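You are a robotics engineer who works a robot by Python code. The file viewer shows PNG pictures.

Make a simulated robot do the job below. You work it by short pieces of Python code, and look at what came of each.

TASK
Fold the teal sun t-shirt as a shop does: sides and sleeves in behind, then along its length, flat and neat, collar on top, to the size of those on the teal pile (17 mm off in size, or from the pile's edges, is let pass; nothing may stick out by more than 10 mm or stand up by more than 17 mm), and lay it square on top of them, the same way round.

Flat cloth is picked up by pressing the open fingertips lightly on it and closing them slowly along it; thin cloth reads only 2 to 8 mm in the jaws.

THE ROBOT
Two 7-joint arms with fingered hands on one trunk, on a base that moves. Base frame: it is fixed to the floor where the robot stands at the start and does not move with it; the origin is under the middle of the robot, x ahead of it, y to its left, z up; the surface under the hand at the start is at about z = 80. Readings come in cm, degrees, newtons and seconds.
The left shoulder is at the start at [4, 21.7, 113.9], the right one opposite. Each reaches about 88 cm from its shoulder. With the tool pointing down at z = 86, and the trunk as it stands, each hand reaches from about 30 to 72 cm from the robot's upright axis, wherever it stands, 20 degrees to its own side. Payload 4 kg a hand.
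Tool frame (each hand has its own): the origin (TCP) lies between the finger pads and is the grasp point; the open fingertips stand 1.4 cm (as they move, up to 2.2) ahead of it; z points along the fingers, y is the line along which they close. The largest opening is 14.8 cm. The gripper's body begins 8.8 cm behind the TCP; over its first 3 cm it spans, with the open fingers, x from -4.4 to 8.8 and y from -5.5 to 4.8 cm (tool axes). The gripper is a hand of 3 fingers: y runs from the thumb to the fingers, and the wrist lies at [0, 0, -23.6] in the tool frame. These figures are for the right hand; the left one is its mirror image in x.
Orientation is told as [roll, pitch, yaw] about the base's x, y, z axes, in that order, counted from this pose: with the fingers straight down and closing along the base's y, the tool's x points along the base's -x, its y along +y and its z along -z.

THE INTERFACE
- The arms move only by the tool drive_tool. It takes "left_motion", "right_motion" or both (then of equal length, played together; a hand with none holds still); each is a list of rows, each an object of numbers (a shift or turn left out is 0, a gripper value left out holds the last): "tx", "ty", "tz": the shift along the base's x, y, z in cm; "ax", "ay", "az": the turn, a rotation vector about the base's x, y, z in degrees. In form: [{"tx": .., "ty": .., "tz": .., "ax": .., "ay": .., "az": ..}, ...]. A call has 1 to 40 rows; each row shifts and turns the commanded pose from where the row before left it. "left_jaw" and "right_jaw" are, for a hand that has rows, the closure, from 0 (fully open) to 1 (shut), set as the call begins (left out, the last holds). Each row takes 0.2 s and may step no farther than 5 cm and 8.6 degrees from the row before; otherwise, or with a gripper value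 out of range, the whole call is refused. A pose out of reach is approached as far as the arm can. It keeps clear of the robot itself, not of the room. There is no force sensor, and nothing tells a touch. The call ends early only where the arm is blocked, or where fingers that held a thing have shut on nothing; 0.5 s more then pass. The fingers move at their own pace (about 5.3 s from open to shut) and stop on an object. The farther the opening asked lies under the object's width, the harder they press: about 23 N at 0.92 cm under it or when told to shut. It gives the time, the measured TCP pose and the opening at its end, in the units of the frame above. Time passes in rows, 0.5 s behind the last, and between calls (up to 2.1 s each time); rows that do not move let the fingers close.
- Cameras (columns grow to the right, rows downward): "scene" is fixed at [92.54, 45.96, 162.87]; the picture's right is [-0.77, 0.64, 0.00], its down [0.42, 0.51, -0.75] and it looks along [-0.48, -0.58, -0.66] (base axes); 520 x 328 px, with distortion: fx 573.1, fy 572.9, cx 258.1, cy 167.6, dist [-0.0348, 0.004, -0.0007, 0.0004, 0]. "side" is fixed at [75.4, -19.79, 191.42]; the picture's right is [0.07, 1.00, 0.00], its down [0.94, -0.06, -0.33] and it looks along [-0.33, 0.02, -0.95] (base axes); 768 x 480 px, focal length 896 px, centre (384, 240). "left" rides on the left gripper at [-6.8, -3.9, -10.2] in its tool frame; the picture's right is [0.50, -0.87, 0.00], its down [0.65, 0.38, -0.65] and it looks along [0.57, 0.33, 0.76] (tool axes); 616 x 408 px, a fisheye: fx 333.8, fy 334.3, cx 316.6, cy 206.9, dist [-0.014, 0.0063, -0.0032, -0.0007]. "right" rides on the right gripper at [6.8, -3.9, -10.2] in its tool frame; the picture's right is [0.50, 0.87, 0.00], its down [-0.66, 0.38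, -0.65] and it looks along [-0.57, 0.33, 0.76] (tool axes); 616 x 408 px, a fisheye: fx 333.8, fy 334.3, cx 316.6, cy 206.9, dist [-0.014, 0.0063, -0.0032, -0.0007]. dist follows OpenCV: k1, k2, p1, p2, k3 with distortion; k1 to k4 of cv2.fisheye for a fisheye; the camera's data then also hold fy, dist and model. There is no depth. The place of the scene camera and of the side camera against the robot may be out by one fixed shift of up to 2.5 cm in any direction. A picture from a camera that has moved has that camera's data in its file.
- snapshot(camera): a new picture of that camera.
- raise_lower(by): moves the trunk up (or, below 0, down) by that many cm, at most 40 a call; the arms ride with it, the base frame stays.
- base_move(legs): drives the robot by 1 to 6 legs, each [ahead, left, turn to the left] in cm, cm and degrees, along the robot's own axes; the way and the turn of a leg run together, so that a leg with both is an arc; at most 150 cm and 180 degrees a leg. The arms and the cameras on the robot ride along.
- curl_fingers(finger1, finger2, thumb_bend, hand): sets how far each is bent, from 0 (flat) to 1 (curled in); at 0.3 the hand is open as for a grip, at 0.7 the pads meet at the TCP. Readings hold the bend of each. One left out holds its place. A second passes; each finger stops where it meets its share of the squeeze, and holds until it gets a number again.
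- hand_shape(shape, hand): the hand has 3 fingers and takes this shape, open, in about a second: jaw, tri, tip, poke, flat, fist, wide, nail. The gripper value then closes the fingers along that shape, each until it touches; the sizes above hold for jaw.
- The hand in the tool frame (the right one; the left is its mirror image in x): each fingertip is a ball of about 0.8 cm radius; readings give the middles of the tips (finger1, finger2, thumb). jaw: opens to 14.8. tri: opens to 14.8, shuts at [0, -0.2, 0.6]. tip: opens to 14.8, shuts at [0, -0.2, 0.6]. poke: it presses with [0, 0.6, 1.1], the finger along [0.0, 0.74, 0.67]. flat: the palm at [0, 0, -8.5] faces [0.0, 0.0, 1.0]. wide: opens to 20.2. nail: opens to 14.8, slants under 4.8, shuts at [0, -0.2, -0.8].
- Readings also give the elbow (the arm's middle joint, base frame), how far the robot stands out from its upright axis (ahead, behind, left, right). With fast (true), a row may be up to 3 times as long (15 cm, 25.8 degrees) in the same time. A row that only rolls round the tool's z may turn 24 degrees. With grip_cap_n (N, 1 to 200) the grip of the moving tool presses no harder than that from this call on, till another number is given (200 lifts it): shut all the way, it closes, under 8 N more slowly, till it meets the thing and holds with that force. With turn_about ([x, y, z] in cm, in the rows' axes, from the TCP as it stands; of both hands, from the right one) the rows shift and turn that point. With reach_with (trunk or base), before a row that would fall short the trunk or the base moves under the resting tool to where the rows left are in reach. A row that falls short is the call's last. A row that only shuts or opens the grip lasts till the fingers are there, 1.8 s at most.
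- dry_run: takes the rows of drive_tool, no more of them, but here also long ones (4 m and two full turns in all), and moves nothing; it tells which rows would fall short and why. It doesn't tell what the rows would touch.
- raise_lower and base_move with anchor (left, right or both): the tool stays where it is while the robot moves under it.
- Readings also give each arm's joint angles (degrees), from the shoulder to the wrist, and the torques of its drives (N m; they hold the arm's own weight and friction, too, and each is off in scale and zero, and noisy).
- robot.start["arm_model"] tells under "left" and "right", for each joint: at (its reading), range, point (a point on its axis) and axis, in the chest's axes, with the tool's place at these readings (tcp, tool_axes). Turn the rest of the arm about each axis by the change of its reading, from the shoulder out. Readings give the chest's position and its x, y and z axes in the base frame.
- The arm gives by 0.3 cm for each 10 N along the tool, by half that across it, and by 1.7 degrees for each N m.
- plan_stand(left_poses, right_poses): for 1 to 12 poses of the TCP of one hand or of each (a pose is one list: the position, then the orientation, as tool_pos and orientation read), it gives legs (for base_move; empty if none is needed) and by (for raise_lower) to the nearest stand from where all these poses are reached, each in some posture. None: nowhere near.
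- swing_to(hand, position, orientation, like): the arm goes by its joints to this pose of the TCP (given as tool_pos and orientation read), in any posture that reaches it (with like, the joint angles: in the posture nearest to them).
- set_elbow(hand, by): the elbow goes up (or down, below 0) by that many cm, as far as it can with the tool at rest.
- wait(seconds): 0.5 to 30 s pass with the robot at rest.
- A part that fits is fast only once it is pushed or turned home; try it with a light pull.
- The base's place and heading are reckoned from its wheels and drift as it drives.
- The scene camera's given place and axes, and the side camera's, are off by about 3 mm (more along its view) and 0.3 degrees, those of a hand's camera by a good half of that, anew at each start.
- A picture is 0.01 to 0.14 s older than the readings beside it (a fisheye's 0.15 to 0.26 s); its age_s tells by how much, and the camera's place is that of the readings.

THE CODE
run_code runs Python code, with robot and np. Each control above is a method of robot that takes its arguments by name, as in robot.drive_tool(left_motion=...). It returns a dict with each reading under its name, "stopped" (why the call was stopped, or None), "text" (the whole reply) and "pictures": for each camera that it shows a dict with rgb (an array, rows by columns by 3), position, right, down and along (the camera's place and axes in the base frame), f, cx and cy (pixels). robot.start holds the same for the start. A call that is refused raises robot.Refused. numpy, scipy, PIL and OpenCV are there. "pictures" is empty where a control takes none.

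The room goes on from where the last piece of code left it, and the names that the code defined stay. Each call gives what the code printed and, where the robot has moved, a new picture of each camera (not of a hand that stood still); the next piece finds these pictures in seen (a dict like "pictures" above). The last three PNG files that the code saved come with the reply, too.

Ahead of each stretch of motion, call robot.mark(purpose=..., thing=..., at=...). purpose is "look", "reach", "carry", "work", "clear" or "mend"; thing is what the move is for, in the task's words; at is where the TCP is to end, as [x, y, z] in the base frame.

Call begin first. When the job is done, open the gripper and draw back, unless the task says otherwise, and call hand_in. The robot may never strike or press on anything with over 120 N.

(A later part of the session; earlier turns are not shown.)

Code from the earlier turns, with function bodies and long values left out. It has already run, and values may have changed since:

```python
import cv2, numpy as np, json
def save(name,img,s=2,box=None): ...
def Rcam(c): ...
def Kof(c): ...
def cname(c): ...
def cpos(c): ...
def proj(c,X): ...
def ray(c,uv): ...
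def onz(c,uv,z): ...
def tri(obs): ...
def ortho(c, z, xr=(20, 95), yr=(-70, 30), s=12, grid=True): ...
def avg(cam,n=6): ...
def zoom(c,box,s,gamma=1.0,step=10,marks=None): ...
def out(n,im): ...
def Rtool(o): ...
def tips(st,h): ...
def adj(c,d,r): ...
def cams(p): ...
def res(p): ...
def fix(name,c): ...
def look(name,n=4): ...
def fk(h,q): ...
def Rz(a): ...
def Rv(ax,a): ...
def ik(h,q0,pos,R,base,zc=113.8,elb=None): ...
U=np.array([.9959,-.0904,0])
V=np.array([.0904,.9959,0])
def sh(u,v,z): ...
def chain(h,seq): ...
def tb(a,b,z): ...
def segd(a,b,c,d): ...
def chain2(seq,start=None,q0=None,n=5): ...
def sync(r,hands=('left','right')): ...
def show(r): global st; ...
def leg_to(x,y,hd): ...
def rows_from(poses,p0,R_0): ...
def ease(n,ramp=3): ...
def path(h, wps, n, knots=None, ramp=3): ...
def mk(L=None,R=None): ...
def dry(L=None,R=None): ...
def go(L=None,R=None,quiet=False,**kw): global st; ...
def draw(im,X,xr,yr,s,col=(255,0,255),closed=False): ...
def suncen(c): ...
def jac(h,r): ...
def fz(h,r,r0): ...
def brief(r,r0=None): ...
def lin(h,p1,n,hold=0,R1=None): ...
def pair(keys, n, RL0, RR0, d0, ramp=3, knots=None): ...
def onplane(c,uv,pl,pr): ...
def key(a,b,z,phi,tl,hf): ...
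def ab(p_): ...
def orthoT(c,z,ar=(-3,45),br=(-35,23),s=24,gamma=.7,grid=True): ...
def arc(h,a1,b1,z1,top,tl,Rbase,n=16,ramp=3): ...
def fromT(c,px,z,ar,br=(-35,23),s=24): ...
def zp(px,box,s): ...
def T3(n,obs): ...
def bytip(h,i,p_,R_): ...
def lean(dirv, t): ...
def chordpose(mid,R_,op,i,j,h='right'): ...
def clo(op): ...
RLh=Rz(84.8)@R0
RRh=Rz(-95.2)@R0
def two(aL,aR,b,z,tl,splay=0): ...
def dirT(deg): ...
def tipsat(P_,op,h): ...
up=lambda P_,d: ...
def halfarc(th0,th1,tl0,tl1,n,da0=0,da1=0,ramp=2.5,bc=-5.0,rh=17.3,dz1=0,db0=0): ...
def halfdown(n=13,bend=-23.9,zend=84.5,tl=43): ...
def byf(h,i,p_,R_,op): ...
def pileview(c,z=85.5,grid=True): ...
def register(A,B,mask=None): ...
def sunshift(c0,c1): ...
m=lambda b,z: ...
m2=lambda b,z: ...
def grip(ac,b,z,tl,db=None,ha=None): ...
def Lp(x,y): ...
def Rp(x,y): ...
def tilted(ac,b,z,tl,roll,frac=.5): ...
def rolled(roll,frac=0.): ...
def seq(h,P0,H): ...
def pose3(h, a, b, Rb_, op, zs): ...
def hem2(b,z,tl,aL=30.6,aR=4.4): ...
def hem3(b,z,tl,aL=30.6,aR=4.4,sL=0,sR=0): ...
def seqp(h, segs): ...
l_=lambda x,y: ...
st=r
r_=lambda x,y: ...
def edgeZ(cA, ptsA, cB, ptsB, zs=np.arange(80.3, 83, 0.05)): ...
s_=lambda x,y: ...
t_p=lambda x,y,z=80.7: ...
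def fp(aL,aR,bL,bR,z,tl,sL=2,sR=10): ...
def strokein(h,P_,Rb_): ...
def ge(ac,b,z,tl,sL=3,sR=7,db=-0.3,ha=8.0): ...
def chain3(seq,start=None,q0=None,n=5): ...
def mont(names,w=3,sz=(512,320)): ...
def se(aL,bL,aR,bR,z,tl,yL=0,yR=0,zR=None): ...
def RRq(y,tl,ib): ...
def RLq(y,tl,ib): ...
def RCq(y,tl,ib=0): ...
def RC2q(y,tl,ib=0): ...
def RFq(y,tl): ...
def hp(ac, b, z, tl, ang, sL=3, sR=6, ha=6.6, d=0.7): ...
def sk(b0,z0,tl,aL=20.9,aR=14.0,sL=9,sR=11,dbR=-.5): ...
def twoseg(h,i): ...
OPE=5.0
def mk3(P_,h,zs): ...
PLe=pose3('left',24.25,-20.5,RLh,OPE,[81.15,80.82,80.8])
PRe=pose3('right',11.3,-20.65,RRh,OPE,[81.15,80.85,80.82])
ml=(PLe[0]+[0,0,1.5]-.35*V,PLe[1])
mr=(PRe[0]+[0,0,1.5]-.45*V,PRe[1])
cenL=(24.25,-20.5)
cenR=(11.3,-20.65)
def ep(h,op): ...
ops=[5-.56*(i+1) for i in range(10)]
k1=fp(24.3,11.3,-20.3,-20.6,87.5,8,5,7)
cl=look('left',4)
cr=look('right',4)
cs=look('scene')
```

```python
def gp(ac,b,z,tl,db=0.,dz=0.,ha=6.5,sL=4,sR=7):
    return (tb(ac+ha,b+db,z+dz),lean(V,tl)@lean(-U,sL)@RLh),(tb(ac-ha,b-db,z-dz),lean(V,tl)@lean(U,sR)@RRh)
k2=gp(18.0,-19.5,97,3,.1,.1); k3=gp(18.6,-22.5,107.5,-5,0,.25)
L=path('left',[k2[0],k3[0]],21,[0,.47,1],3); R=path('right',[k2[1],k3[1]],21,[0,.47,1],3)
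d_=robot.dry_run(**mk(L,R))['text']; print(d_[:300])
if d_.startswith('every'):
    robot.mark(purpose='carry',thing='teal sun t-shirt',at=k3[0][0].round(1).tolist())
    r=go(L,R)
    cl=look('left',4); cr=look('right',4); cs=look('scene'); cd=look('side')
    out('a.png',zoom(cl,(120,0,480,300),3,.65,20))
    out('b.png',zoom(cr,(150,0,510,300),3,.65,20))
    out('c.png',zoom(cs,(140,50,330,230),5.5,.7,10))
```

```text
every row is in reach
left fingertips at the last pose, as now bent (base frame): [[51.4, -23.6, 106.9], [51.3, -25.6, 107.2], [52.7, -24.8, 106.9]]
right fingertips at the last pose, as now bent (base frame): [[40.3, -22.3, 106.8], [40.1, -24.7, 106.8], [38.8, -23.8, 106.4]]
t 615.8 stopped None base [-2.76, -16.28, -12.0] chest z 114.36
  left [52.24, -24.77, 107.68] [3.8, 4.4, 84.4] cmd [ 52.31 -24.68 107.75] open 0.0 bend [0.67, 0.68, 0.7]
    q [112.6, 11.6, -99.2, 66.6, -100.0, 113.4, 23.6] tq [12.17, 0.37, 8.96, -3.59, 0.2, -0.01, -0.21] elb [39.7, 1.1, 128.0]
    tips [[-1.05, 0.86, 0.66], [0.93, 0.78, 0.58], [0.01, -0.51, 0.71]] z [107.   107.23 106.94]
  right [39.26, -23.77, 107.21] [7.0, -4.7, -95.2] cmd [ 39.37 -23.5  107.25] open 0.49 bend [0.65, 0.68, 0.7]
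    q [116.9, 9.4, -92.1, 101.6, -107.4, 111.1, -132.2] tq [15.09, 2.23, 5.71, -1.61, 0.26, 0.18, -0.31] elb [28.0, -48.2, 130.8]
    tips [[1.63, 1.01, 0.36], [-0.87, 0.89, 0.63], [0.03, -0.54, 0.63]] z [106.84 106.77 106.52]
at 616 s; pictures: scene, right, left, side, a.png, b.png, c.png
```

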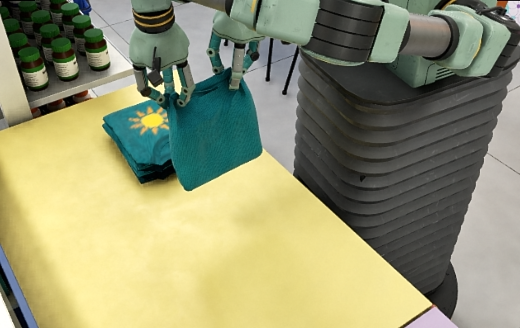

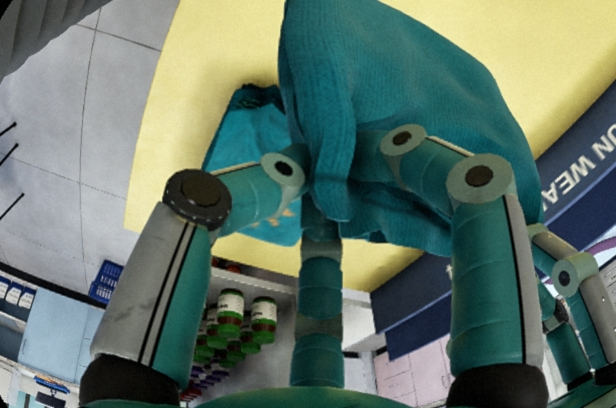

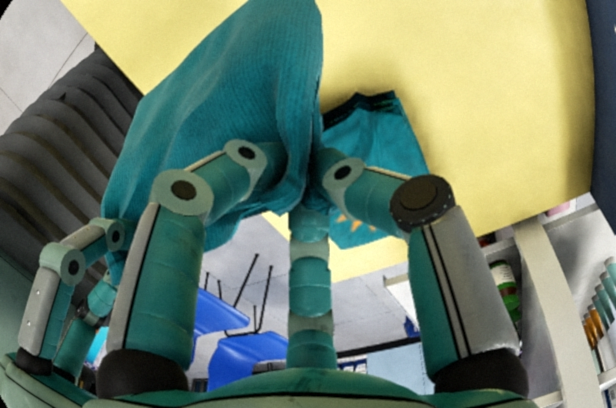

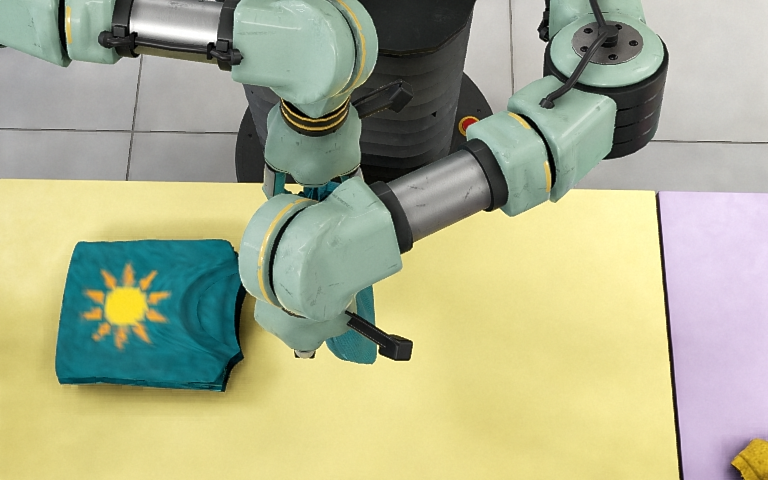

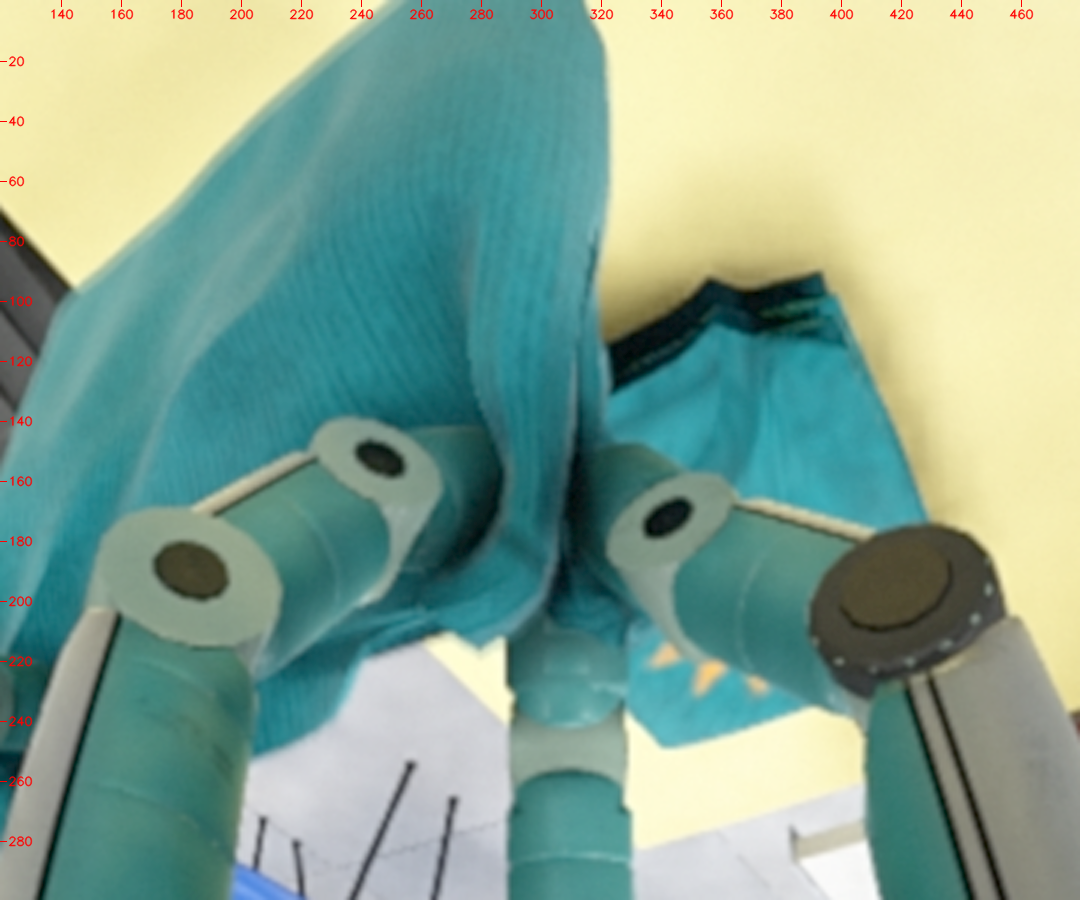

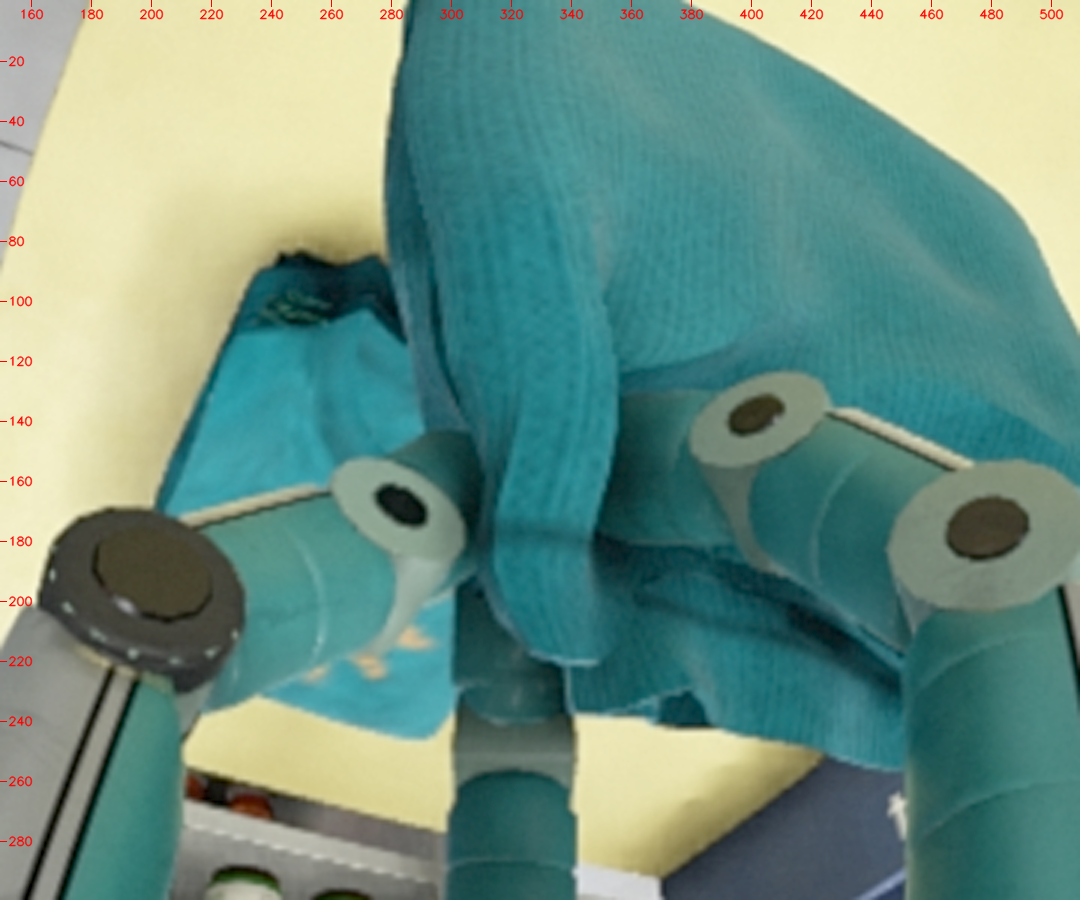

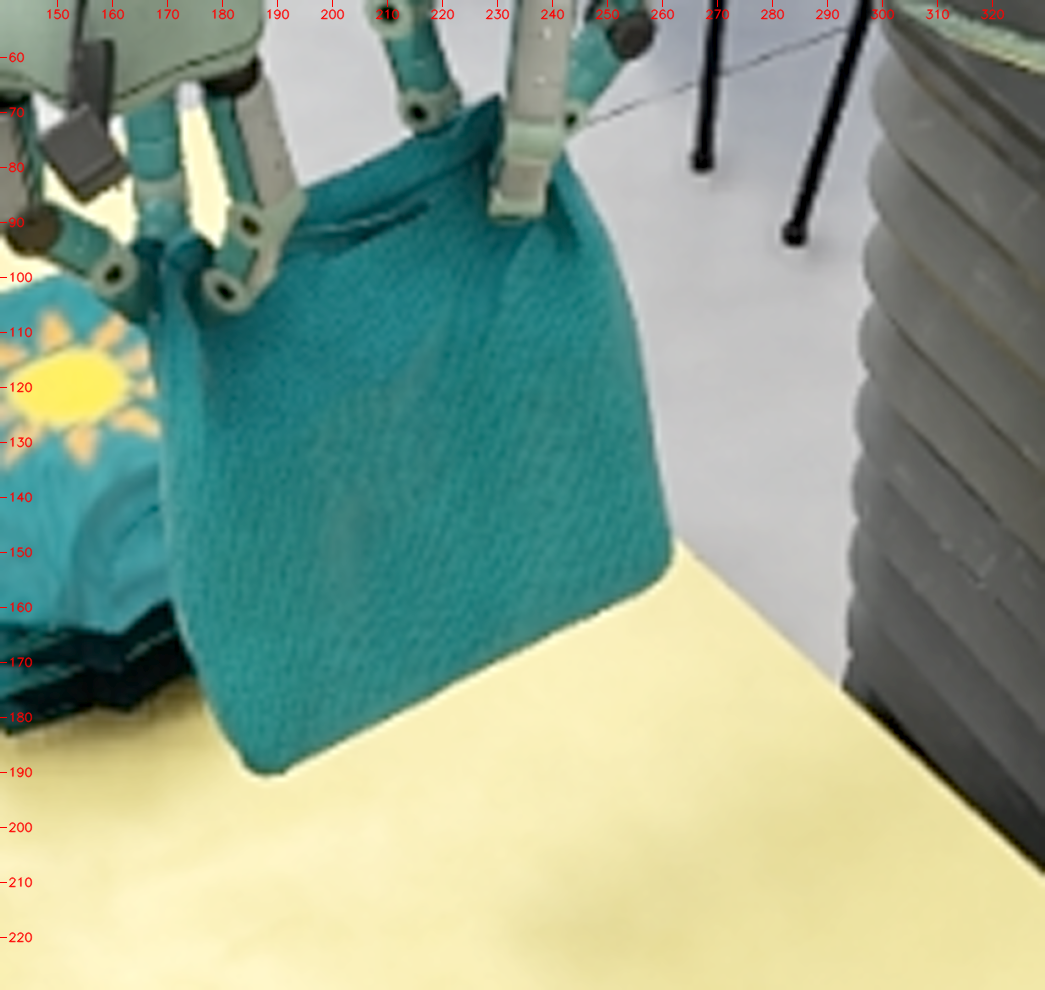

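```python
T3('far bottom',[(cs,(189,190)),(cd,(372,363))])
for b_ in (-17,-18,-19,-20):
    d_=ray(cs,(261,155)); p_=cpos(cs); t_=(b_-ab(p_)[1])/(d_@V); print('near bottom',ab(p_+t_*d_))
print({k:v for k,v in st.items() if 'stand' in k or 'out' in k})
for B_ in [(-3.8,-30,-15,114.3),(-3.6,-27,-15,114.3)]:
    print(B_, ab([B_[0],B_[1],0]).round(1))
    chain3([('c',)+gp(18.8,-39,107.5,-5)+(B_,),('td',)+gp(18.8,-54,105,-30)+(B_,),('mid',)+gp(18.8,-45,100.5,-38)+(B_,),('end',)+gp(18.8,-37.5,90.5,-42)+(B_,),('out',)+gp(18.8,-31,90.5,-15)+(B_,)])
out('a.png',orthoT(cd,85.5,(5,33),(-60,-28),30))
```

```text
far bottom [ 26.02 -16.28  91.82] [0.31, 0.31]
near bottom [  9.57 -17.    91.76]
near bottom [  8.87 -18.    90.72]
near bottom [  8.18 -19.    89.69]
near bottom [  7.48 -20.    88.66]
{"left joints allow a turn about the tool's z of": [190.0, -150.0], "right joints allow a turn about the tool's z of": [330.0, -40.0], 'stands out': [62.0, 28.0, 33.0, 30.0]}
(-3.8, -30, -15, 114.3) [-30.3 -32.9   0. ]
c      | l q[ 114.   10. -104.   64.  -94.  109.   25.] e0.0 elb[ 11. -14. 129.] r58 | r q[ 116.   10.  -92.  100. -108.  112. -137.] e0.0 elb[  2. -64. 130.] r46 gap 14
td     | l q[ 107.    4. -102.   59.  -73.   77.   36.] e0.0 elb[ 12. -19. 125.] r59 | r q[ 120.   17. -107.  109. -125.  127. -152.] e0.0 elb[ -0. -68. 131.] r43 gap 15
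mid    | l q[ 104.   22. -107.   81.  -66.   59.   37.] e0.0 elb[ 13.  -7. 122.] r53 | r q[ 114.   -2. -109.  100. -128.  133. -147.] e0.0 elb[  4. -56. 128.] r47 gap 15
end    | l q[  96.   34. -112.   87.  -61.   47.   27.] e0.0 elb[ 12.   0. 116.] r51 | r q[ 101.  -18. -115.   85. -132.  131. -142.] e0.0 elb[  5. -47. 120.] r52 gap 15
out    | l q[ 103.   29. -115.   87.  -85.   73.   37.] e0.0 elb[ 12.  -3. 121.] r51 | r q[ 100.  -10. -104.   92. -122.  108. -126.] e0.0 elb[  6. -52. 120.] r50 gap 15
(-3.6, -27, -15, 114.3) [-30.4 -29.9   0. ]
c      | l q[ 113.    5. -105.   58.  -93.  110.   24.] e0.0 elb[ 11. -14. 128.] r59 | r q[ 116.   15.  -93.  103. -108.  111. -139.] e0.0 elb[  1. -63. 130.] r45 gap 14
td     | l q[ 106.   -2. -103.   51.  -72.   79.   34.] e0.0 elb[ 11. -19. 124.] r61 | r q[ 120.   21. -109.  111. -125.  126. -154.] e0.0 elb[ -2. -67. 131.] r42 gap 14
mid    | l q[ 104.   18. -107.   77.  -65.   59.   38.] e0.0 elb[ 13.  -7. 122.] r54 | r q[ 114.    2. -110.  103. -129.  132. -147.] e0.0 elb[  3. -56. 128.] r45 gap 15
end    | l q[  95.   29. -112.   85.  -60.   46.   29.] e0.0 elb[ 13.   1. 117.] r52 | r q[ 102.  -14. -116.   90. -132.  130. -141.] e0.0 elb[  6. -47. 120.] r50 gap 15
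out    | l q[ 103.   25. -115.   84.  -84.   72.   39.] e0.0 elb[ 13.  -2. 121.] r52 | r q[ 100.   -5. -104.   96. -123.  108. -125.] e0.0 elb[  6. -52. 120.] r48 gap 15
at 616 s; pictures: a.png
```

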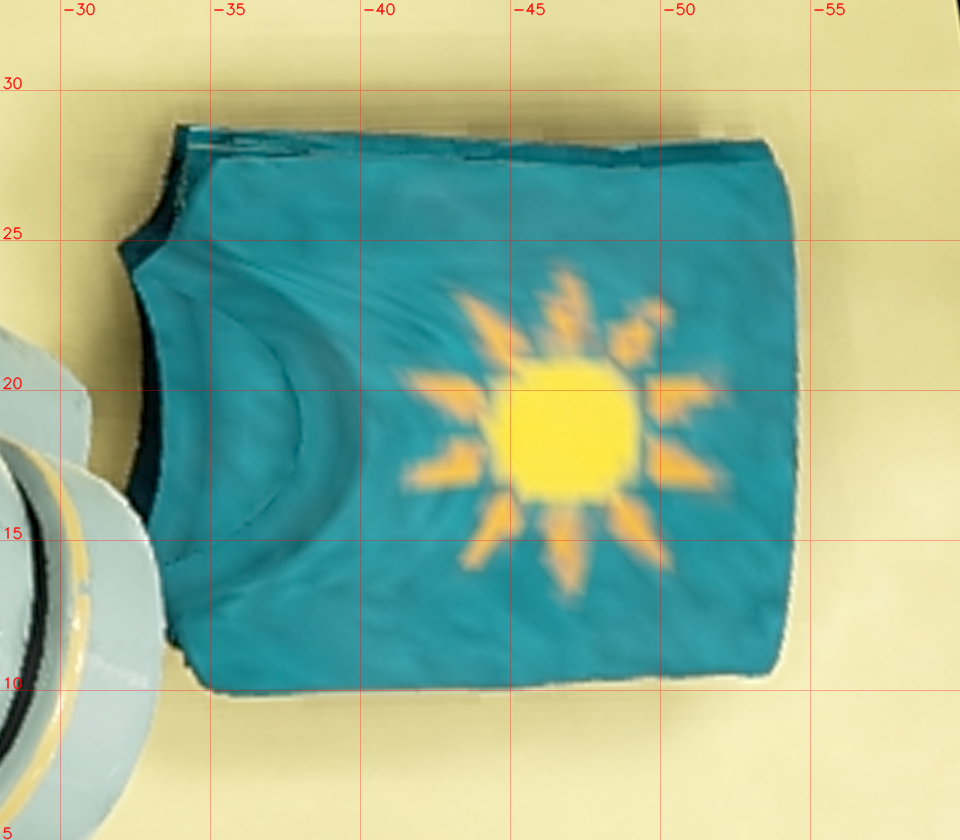

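```python
B5=(-3.8,-30,-15,114.3)
lg=leg_to(*B5[:3]); print(lg)
robot.mark(purpose='carry',thing='teal sun t-shirt to the teal pile',at=tb(25,-39,107.7).round(1).tolist())
r=robot.base_move(legs=[lg]); print(r['stopped']); sync(r); show(r)
for h in('left','right'): print(h,ab(r[h+'_tool_pos']))
cs=look('scene'); cd=look('side')
out('c.png',zoom(cs,(70,0,280,200),5,.7,10))
out('a.png',zoom(cd,(30,130,400,420),2.8,.7,20))
```

```text
[2.19, -13.59, -3.0]
None
t 617.8 stopped None base [-4.01, -30.24, -15.1] chest z 114.36
  left [50.71, -41.45, 107.62] [3.6, 4.4, 81.4] cmd [ 50.71 -41.45 107.62] open 0.0 bend [0.67, 0.68, 0.7]
    q [112.6, 11.7, -99.0, 66.9, -100.1, 113.1, 23.9] tq [12.15, 2.12, 9.3, -2.93, 0.13, -0.05, -0.1] elb [39.6, -14.6, 128.0]
    tips [[-1.05, 0.86, 0.66], [0.93, 0.78, 0.58], [0.01, -0.51, 0.71]] z [106.94 107.16 106.88]
  right [37.79, -39.77, 107.18] [7.0, -4.6, -98.2] cmd [ 37.79 -39.77 107.18] open 0.49 bend [0.65, 0.68, 0.7]
    q [116.8, 9.4, -92.1, 101.6, -107.4, 111.1, -132.2] tq [14.37, 1.17, 6.43, -1.31, 0.26, 0.08, -0.19] elb [25.2, -63.4, 130.8]
    tips [[1.63, 1.01, 0.36], [-0.87, 0.89, 0.63], [0.03, -0.54, 0.63]] z [106.82 106.73 106.49]
left [ 25.02 -39.35 107.62]
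right [ 12.   -38.84 107.18]
at 618 s; pictures: scene, right, left, side, c.png, a.png
```

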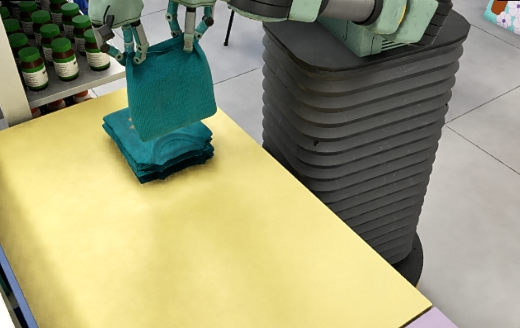

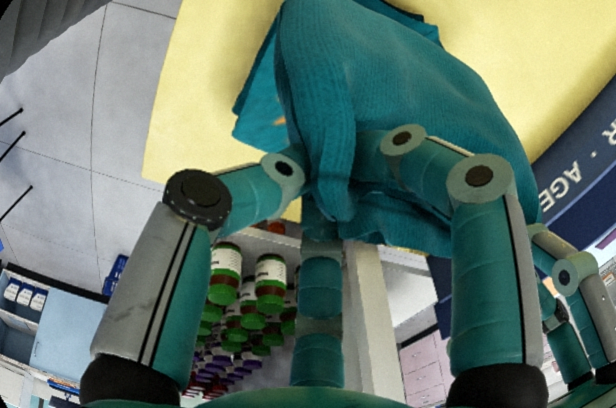

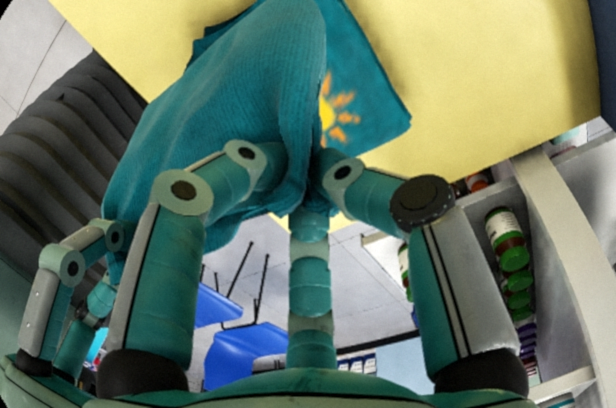

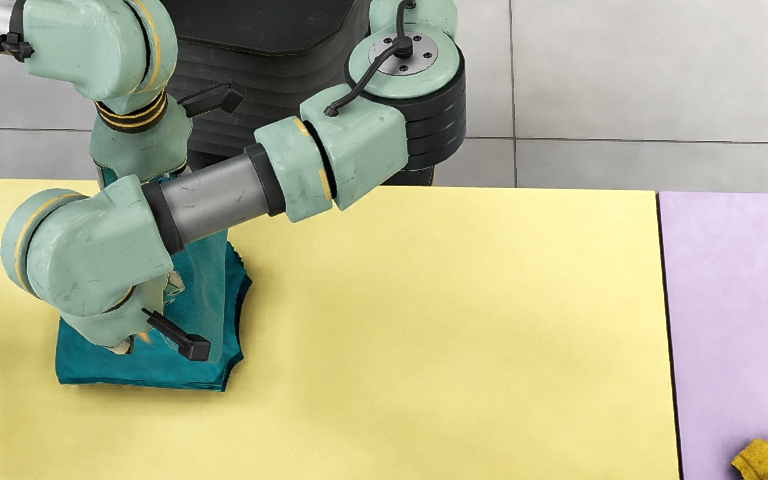

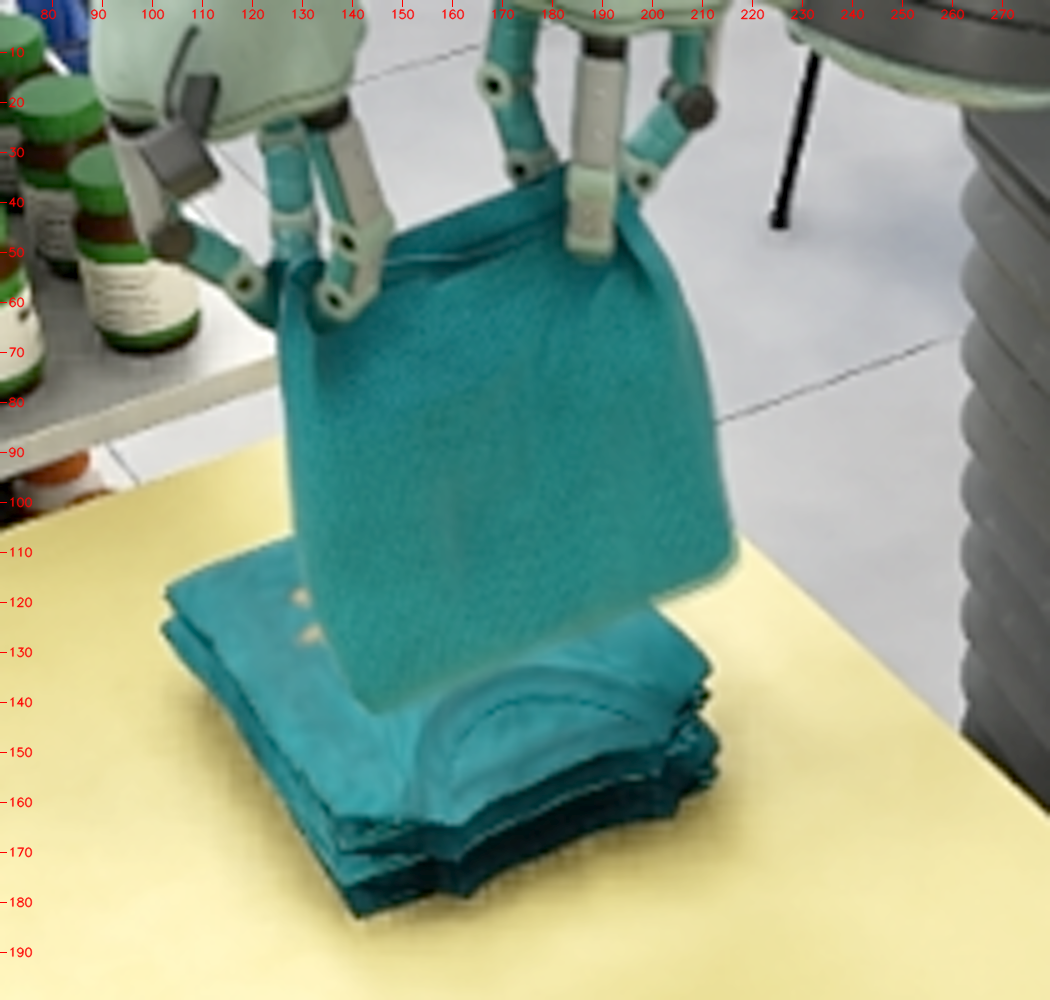

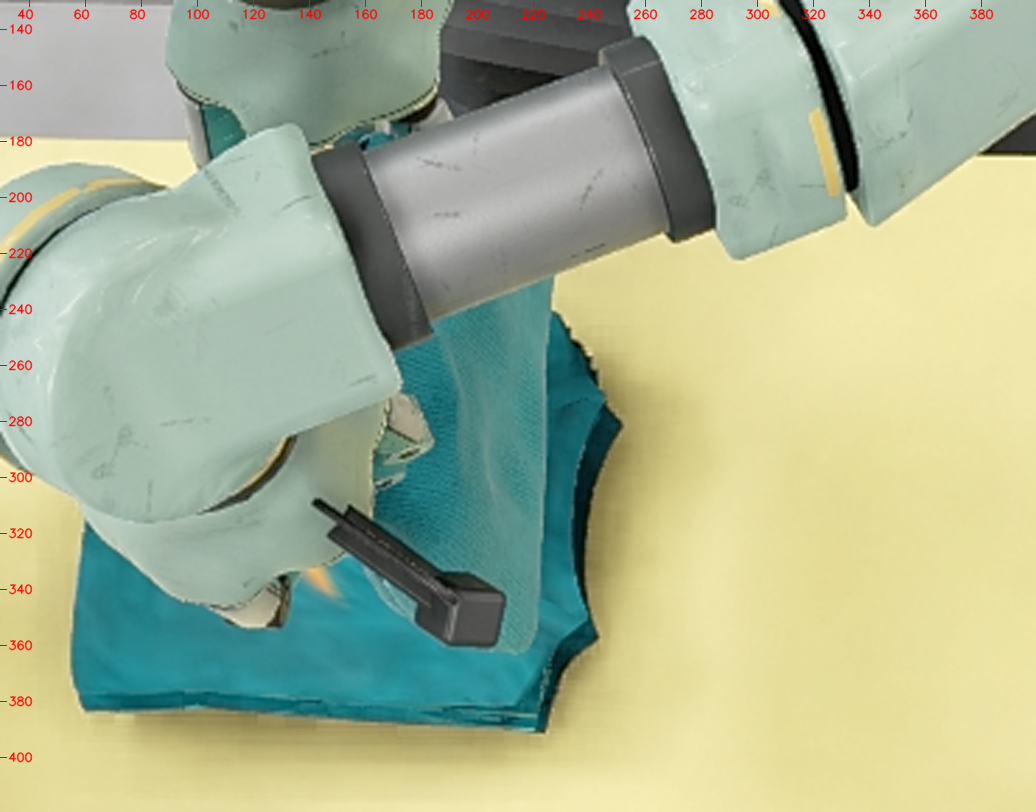

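```python
t1=gp(18.9,-48,107.3,-22,0,.4); t2=gp(18.9,-55.5,105.5,-36,0,.5)
L=path('left',[t1[0],t2[0]],18,[0,.5,1],4); R=path('right',[t1[1],t2[1]],18,[0,.5,1],4)
d_=robot.dry_run(**mk(L,R))['text']; print(d_[:500])
if d_.startswith('every'):
    robot.mark(purpose='carry',thing='teal sun t-shirt to the teal pile',at=t2[0][0].round(1).tolist())
    r=go(L,R)
```

```text
every row is in reach
left fingertips at the last pose, as now bent (base frame): [[48.7, -56.8, 104.8], [48.7, -58.3, 106.1], [50.0, -57.8, 105.4]]
right fingertips at the last pose, as now bent (base frame): [[37.8, -55.1, 103.9], [37.6, -57.3, 105.1], [36.2, -56.6, 104.4]]
t 622.5 stopped None base [-4.01, -30.22, -15.1] chest z 114.36
  left [49.64, -57.35, 105.99] [3.8, 36.3, 84.6] cmd [ 49.63 -57.57 106.  ] open 0.0 bend [0.67, 0.69, 0.7]
    q [96.4, 6.6, -79.4, 64.0, -96.1, 83.9, 41.3] tq [12.38, 1.25, 10.97, -0.13, 0.35, -0.35, -0.09] elb [41.2, -18.4, 119.1]
    tips [[-0.98, 0.91, 0.55], [0.93, 0.78, 0.58], [0.01, -0.51, 0.71]] z [105.02 106.12 105.4 ]
  right [36.73, -56.21, 104.98] [7.2, -36.1, -95.3] cmd [ 36.68 -56.39 105.  ] open 0.48 bend [0.65, 0.68, 0.7]
    q [126.5, 12.2, -116.8, 110.3, -117.6, 119.4, -147.3] tq [13.63, 0.81, 4.36, -1.53, -0.02, 0.38, -0.2] elb [22.1, -64.7, 134.9]
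    tips [[1.63, 1.01, 0.36], [-0.87, 0.89, 0.63], [0.03, -0.54, 0.63]] z [103.83 105.08 104.4 ]
at 623 s; pictures: scene, right, left, side
```

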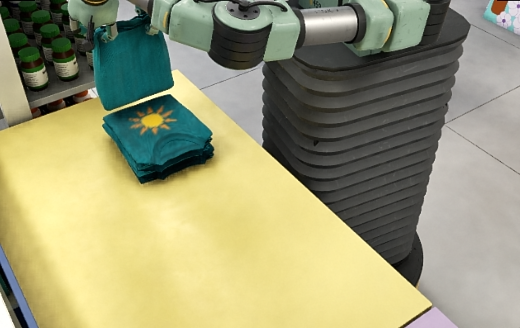

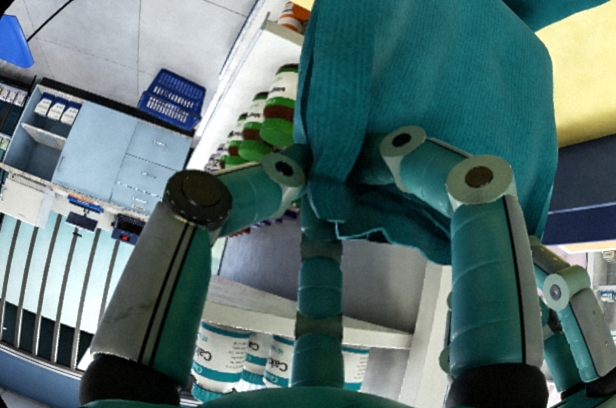

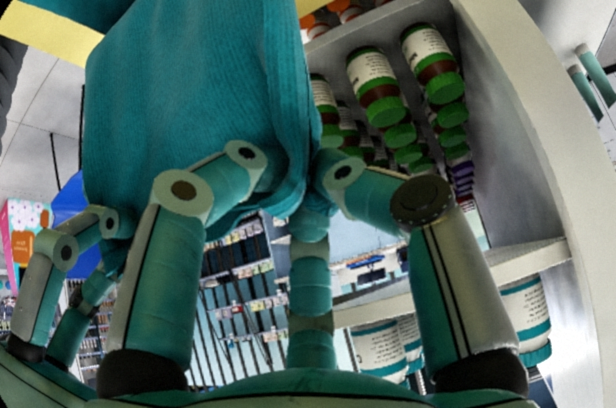

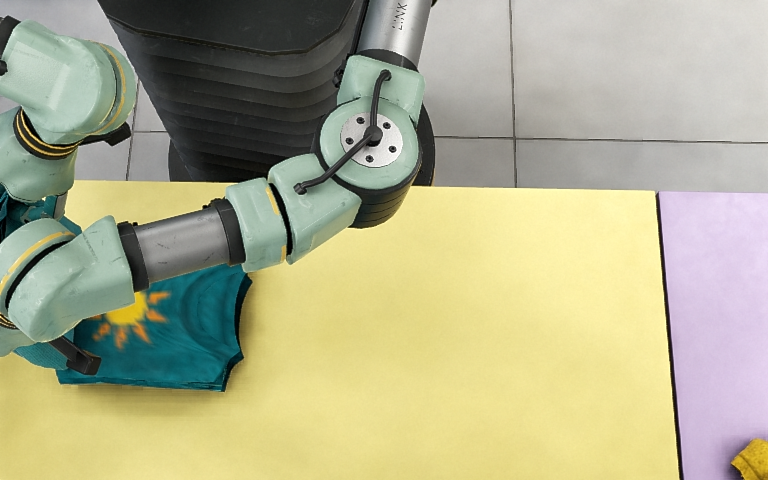

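```python
cs=look('scene',6); cd=look('side',4)
out('c.png',zoom(cs,(70,0,230,150),7,.7,10))
out('a.png',zoom(cd,(0,170,160,400),4.5,.7,10))
```

```text
at 623 s; pictures: c.png, a.png
```

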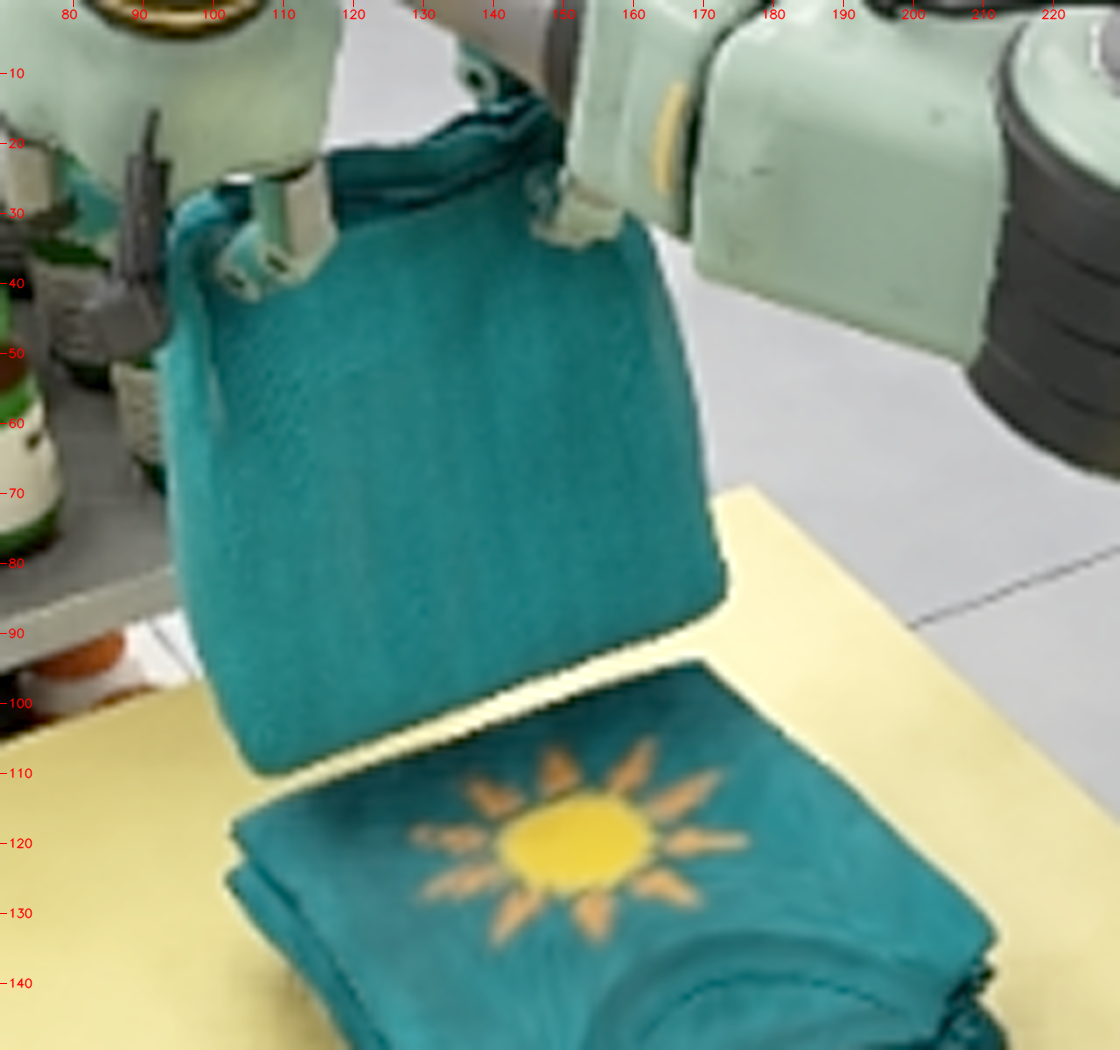

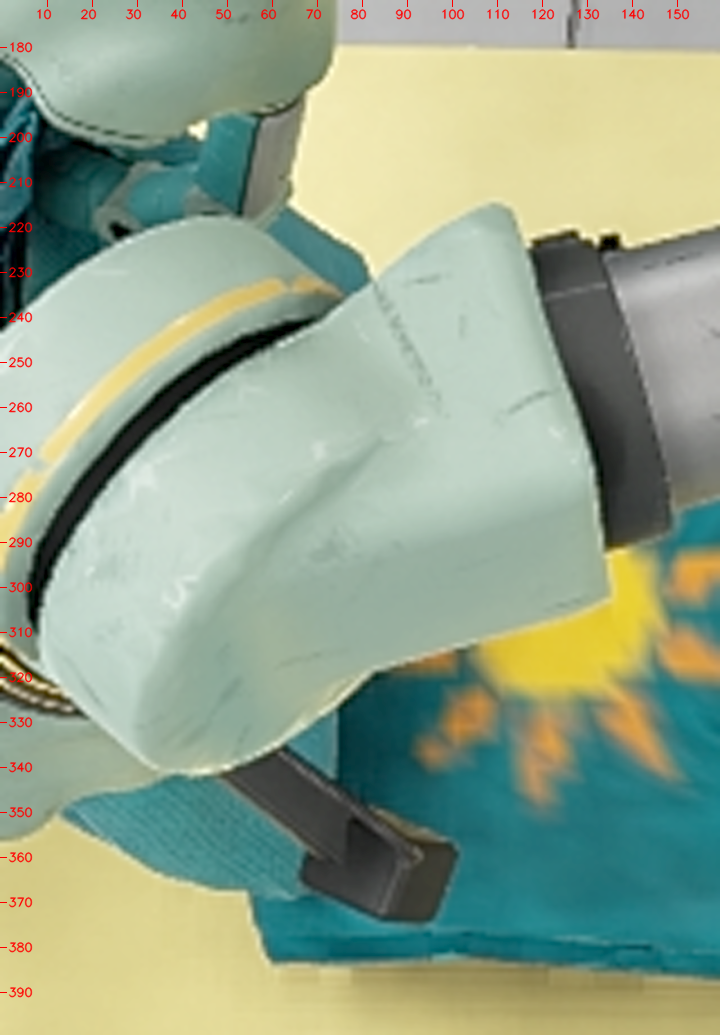

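```python
T3('far bottom',[(cs,(107.5,110)),(cd,(71,368))])
T3('near bottom',[(cs,(172.5,85.5)),(cd,(80,230))])
T3('pile far corner',[(cs,(103,117.5)),(cd,(60,378))])
cdp=globals().get('cdp')
print('pile near corner', [ab(onz(cs,(169.5,94),z)) for z in (84.5,85,85.5)])
```

```text
far bottom [ 26.97 -51.07  89.12] [0.14, 0.14]
near bottom [ 10.03 -52.54  88.4 ] [0.04, 0.04]
pile far corner [ 27.64 -53.32  86.  ] [0.12, 0.12]
pile near corner [array([  9.94, -55.14,  84.5 ]), array([ 10.24, -54.46,  85.  ]), array([ 10.54, -53.77,  85.5 ])]
at 623 s; pictures: none, as the robot has not moved
```

```python
t3=gp(19.3,-56.5,102.4,-38,-.45,.45); t4=gp(19.2,-53,100.0,-40,-.2,.35); t5=gp(19.1,-47,97.0,-41,.15,.25)
L=path('left',[t3[0],t4[0],t5[0]],20,[0,.3,.6,1],3); R=path('right',[t3[1],t4[1],t5[1]],20,[0,.3,.6,1],3)
d_=robot.dry_run(**mk(L,R))['text']; print(d_[:500])
if d_.startswith('every'):
    robot.mark(purpose='carry',thing='teal sun t-shirt onto the teal pile',at=t5[0][0].round(1).tolist())
    r=go(L,R)
    cs=look('scene',4); cd=look('side',3)
    out('c.png',zoom(cs,(70,30,240,190),6.3,.7,10))
    out('a.png',zoom(cd,(0,170,270,400),4,.7,10))
```

```text
every row is in reach
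left fingertips at the last pose, as now bent (base frame): [[49.7, -48.3, 96.2], [49.6, -49.7, 97.4], [51.0, -49.3, 96.7]]
right fingertips at the last pose, as now bent (base frame): [[38.8, -46.9, 95.6], [38.5, -49.0, 97.0], [37.2, -48.4, 96.2]]
t 628.0 stopped None base [-4.01, -30.22, -15.1] chest z 114.36
  left [50.56, -48.77, 97.29] [4.2, 41.0, 85.2] cmd [ 50.61 -48.97  97.25] open 0.0 bend [0.67, 0.69, 0.7]
    q [84.1, 23.0, -78.0, 82.3, -97.2, 73.7, 42.8] tq [12.03, -0.24, 11.47, 0.84, 0.38, -0.32, -0.14] elb [42.3, -8.0, 111.5]
    tips [[-0.98, 0.91, 0.55], [0.93, 0.78, 0.58], [0.01, -0.51, 0.71]] z [96.28 97.51 96.73]
  right [37.63, -48.0, 96.8] [7.4, -41.0, -95.3] cmd [ 37.64 -48.1   96.75] open 0.48 bend [0.66, 0.68, 0.7]
    q [115.5, -4.4, -118.2, 102.7, -120.6, 120.6, -137.1] tq [14.95, 3.19, 4.56, -0.98, 0.1, 0.42, -0.27] elb [28.1, -55.4, 128.7]
    tips [[1.51, 1.01, 0.33], [-0.92, 0.83, 0.71], [0.02, -0.35, 0.52]] z [95.66 96.95 96.36]
at 628 s; pictures: scene, right, left, side, c.png, a.png
```

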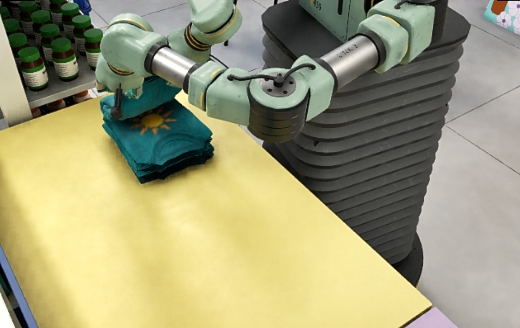

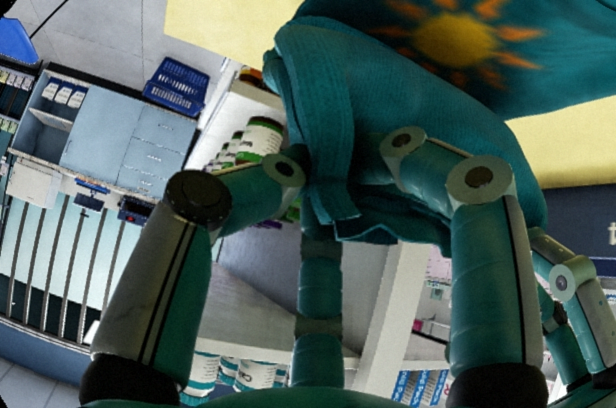

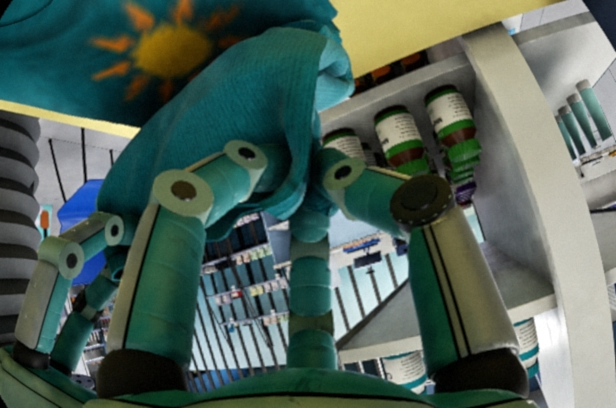

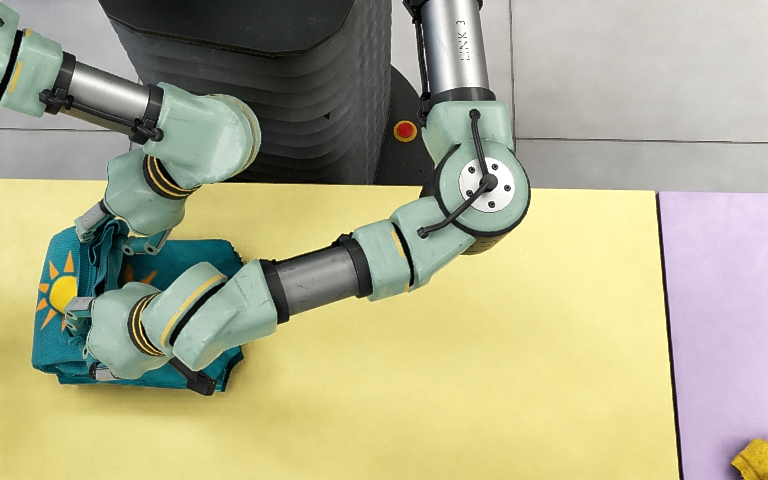

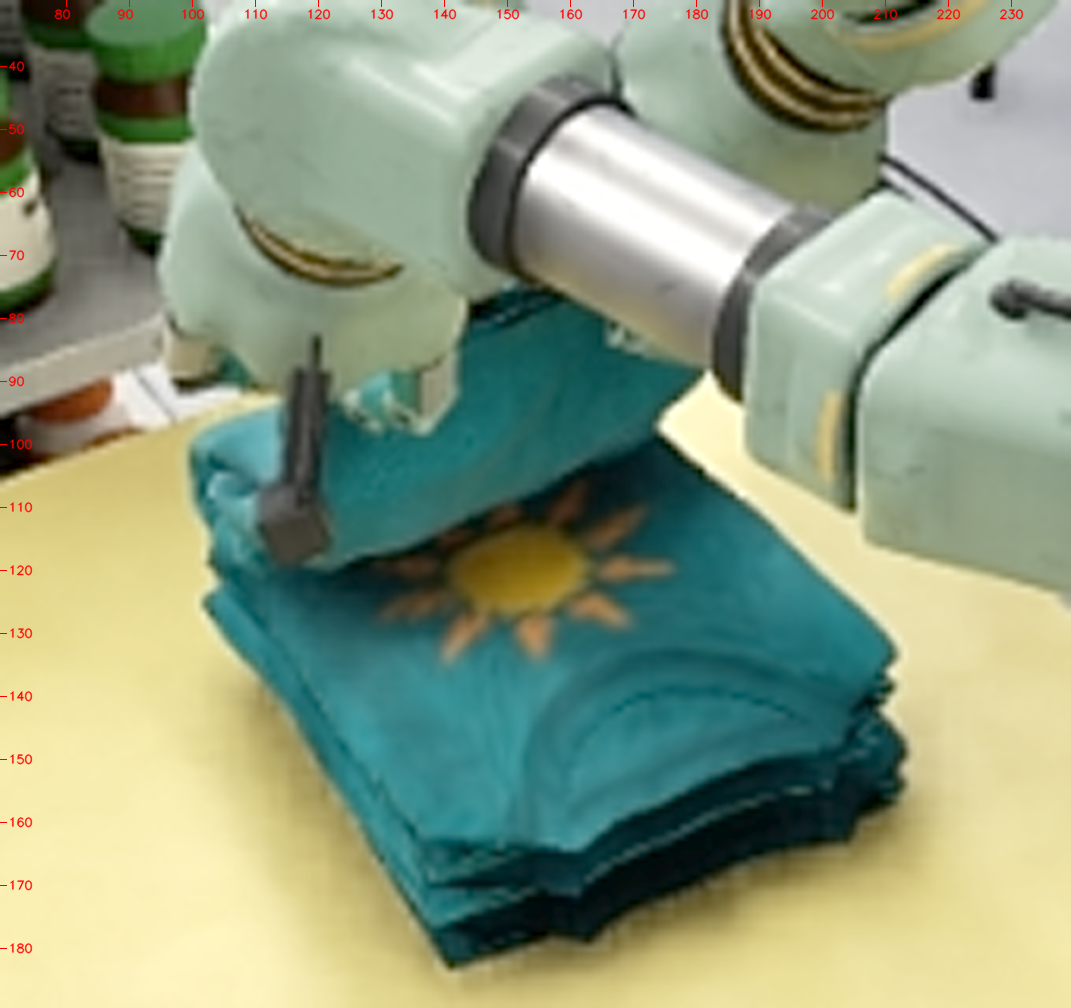

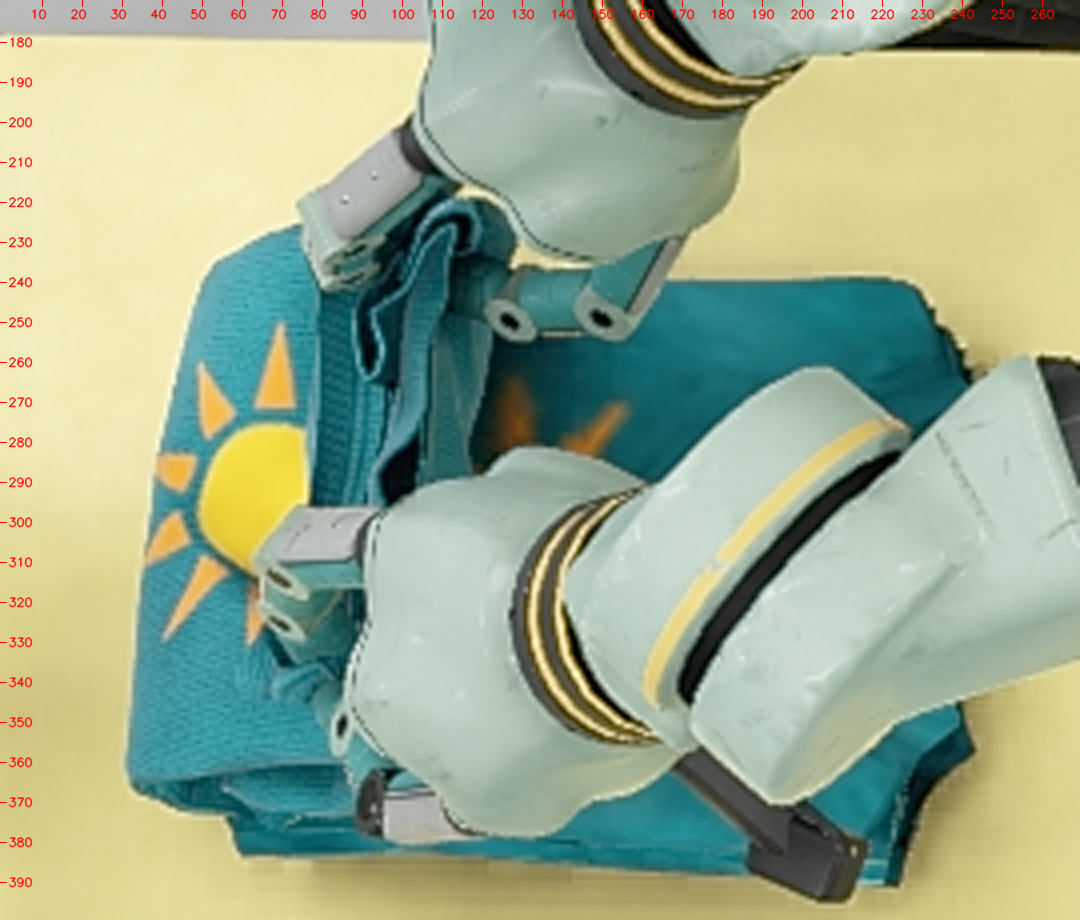

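```python
t6=gp(19.0,-42.5,94.0,-41,.4,.15); t7=gp(18.9,-40.0,91.5,-41,.5,.1)
L=path('left',[t6[0],t7[0]],12,[0,.6,1],3); R=path('right',[t6[1],t7[1]],12,[0,.6,1],3)
d_=robot.dry_run(**mk(L,R))['text']; print(d_[:500])
if d_.startswith('every'):
    robot.mark(purpose='carry',thing='teal sun t-shirt onto the teal pile',at=t7[0][0].round(1).tolist())
    r=go(L,R)
    cs=look('scene',4); cd=look('side',3); cl=look('left'); cr=look('right')
    out('c.png',zoom(cs,(70,50,240,200),6.3,.7,10))
    out('a.png',zoom(cd,(20,190,290,400),4,.7,10))
    out('b.png',orthoT(cd,87.3,(5,33),(-60,-28),30))
```

```text
every row is in reach
left fingertips at the last pose, as now bent (base frame): [[50.2, -40.9, 90.6], [50.1, -42.4, 91.8], [51.5, -41.9, 91.1]]
right fingertips at the last pose, as now bent (base frame): [[39.2, -40.4, 90.3], [38.9, -42.4, 91.6], [37.7, -41.7, 90.9]]
t 630.9 stopped None base [-4.01, -30.22, -15.1] chest z 114.42
  left [51.05, -41.41, 91.63] [4.2, 41.0, 85.1] cmd [ 51.08 -41.63  91.6 ] open 0.0 bend [0.67, 0.69, 0.7]
    q [77.5, 33.2, -78.2, 88.5, -96.4, 70.8, 37.3] tq [10.85, 1.15, 11.39, 0.6, 0.44, -0.2, -0.23] elb [40.8, -1.4, 108.1]
    tips [[-0.98, 0.91, 0.55], [0.93, 0.78, 0.58], [0.01, -0.51, 0.71]] z [90.62 91.85 91.07]
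  right [38.01, -41.26, 91.44] [7.2, -41.1, -95.2] cmd [ 38.04 -41.45  91.4 ] open 0.48 bend [0.66, 0.68, 0.7]
    q [107.7, -15.2, -119.1, 92.3, -121.7, 121.0, -134.5] tq [14.15, 3.5, 4.34, -0.78, 0.21, 0.34, -0.18] elb [29.9, -48.9, 123.6]
    tips [[1.51, 1.01, 0.33], [-0.92, 0.83, 0.71], [0.02, -0.35, 0.52]] z [90.3  91.59 91.01]
at 631 s; pictures: scene, right, left, side, c.png, a.png, b.png
```

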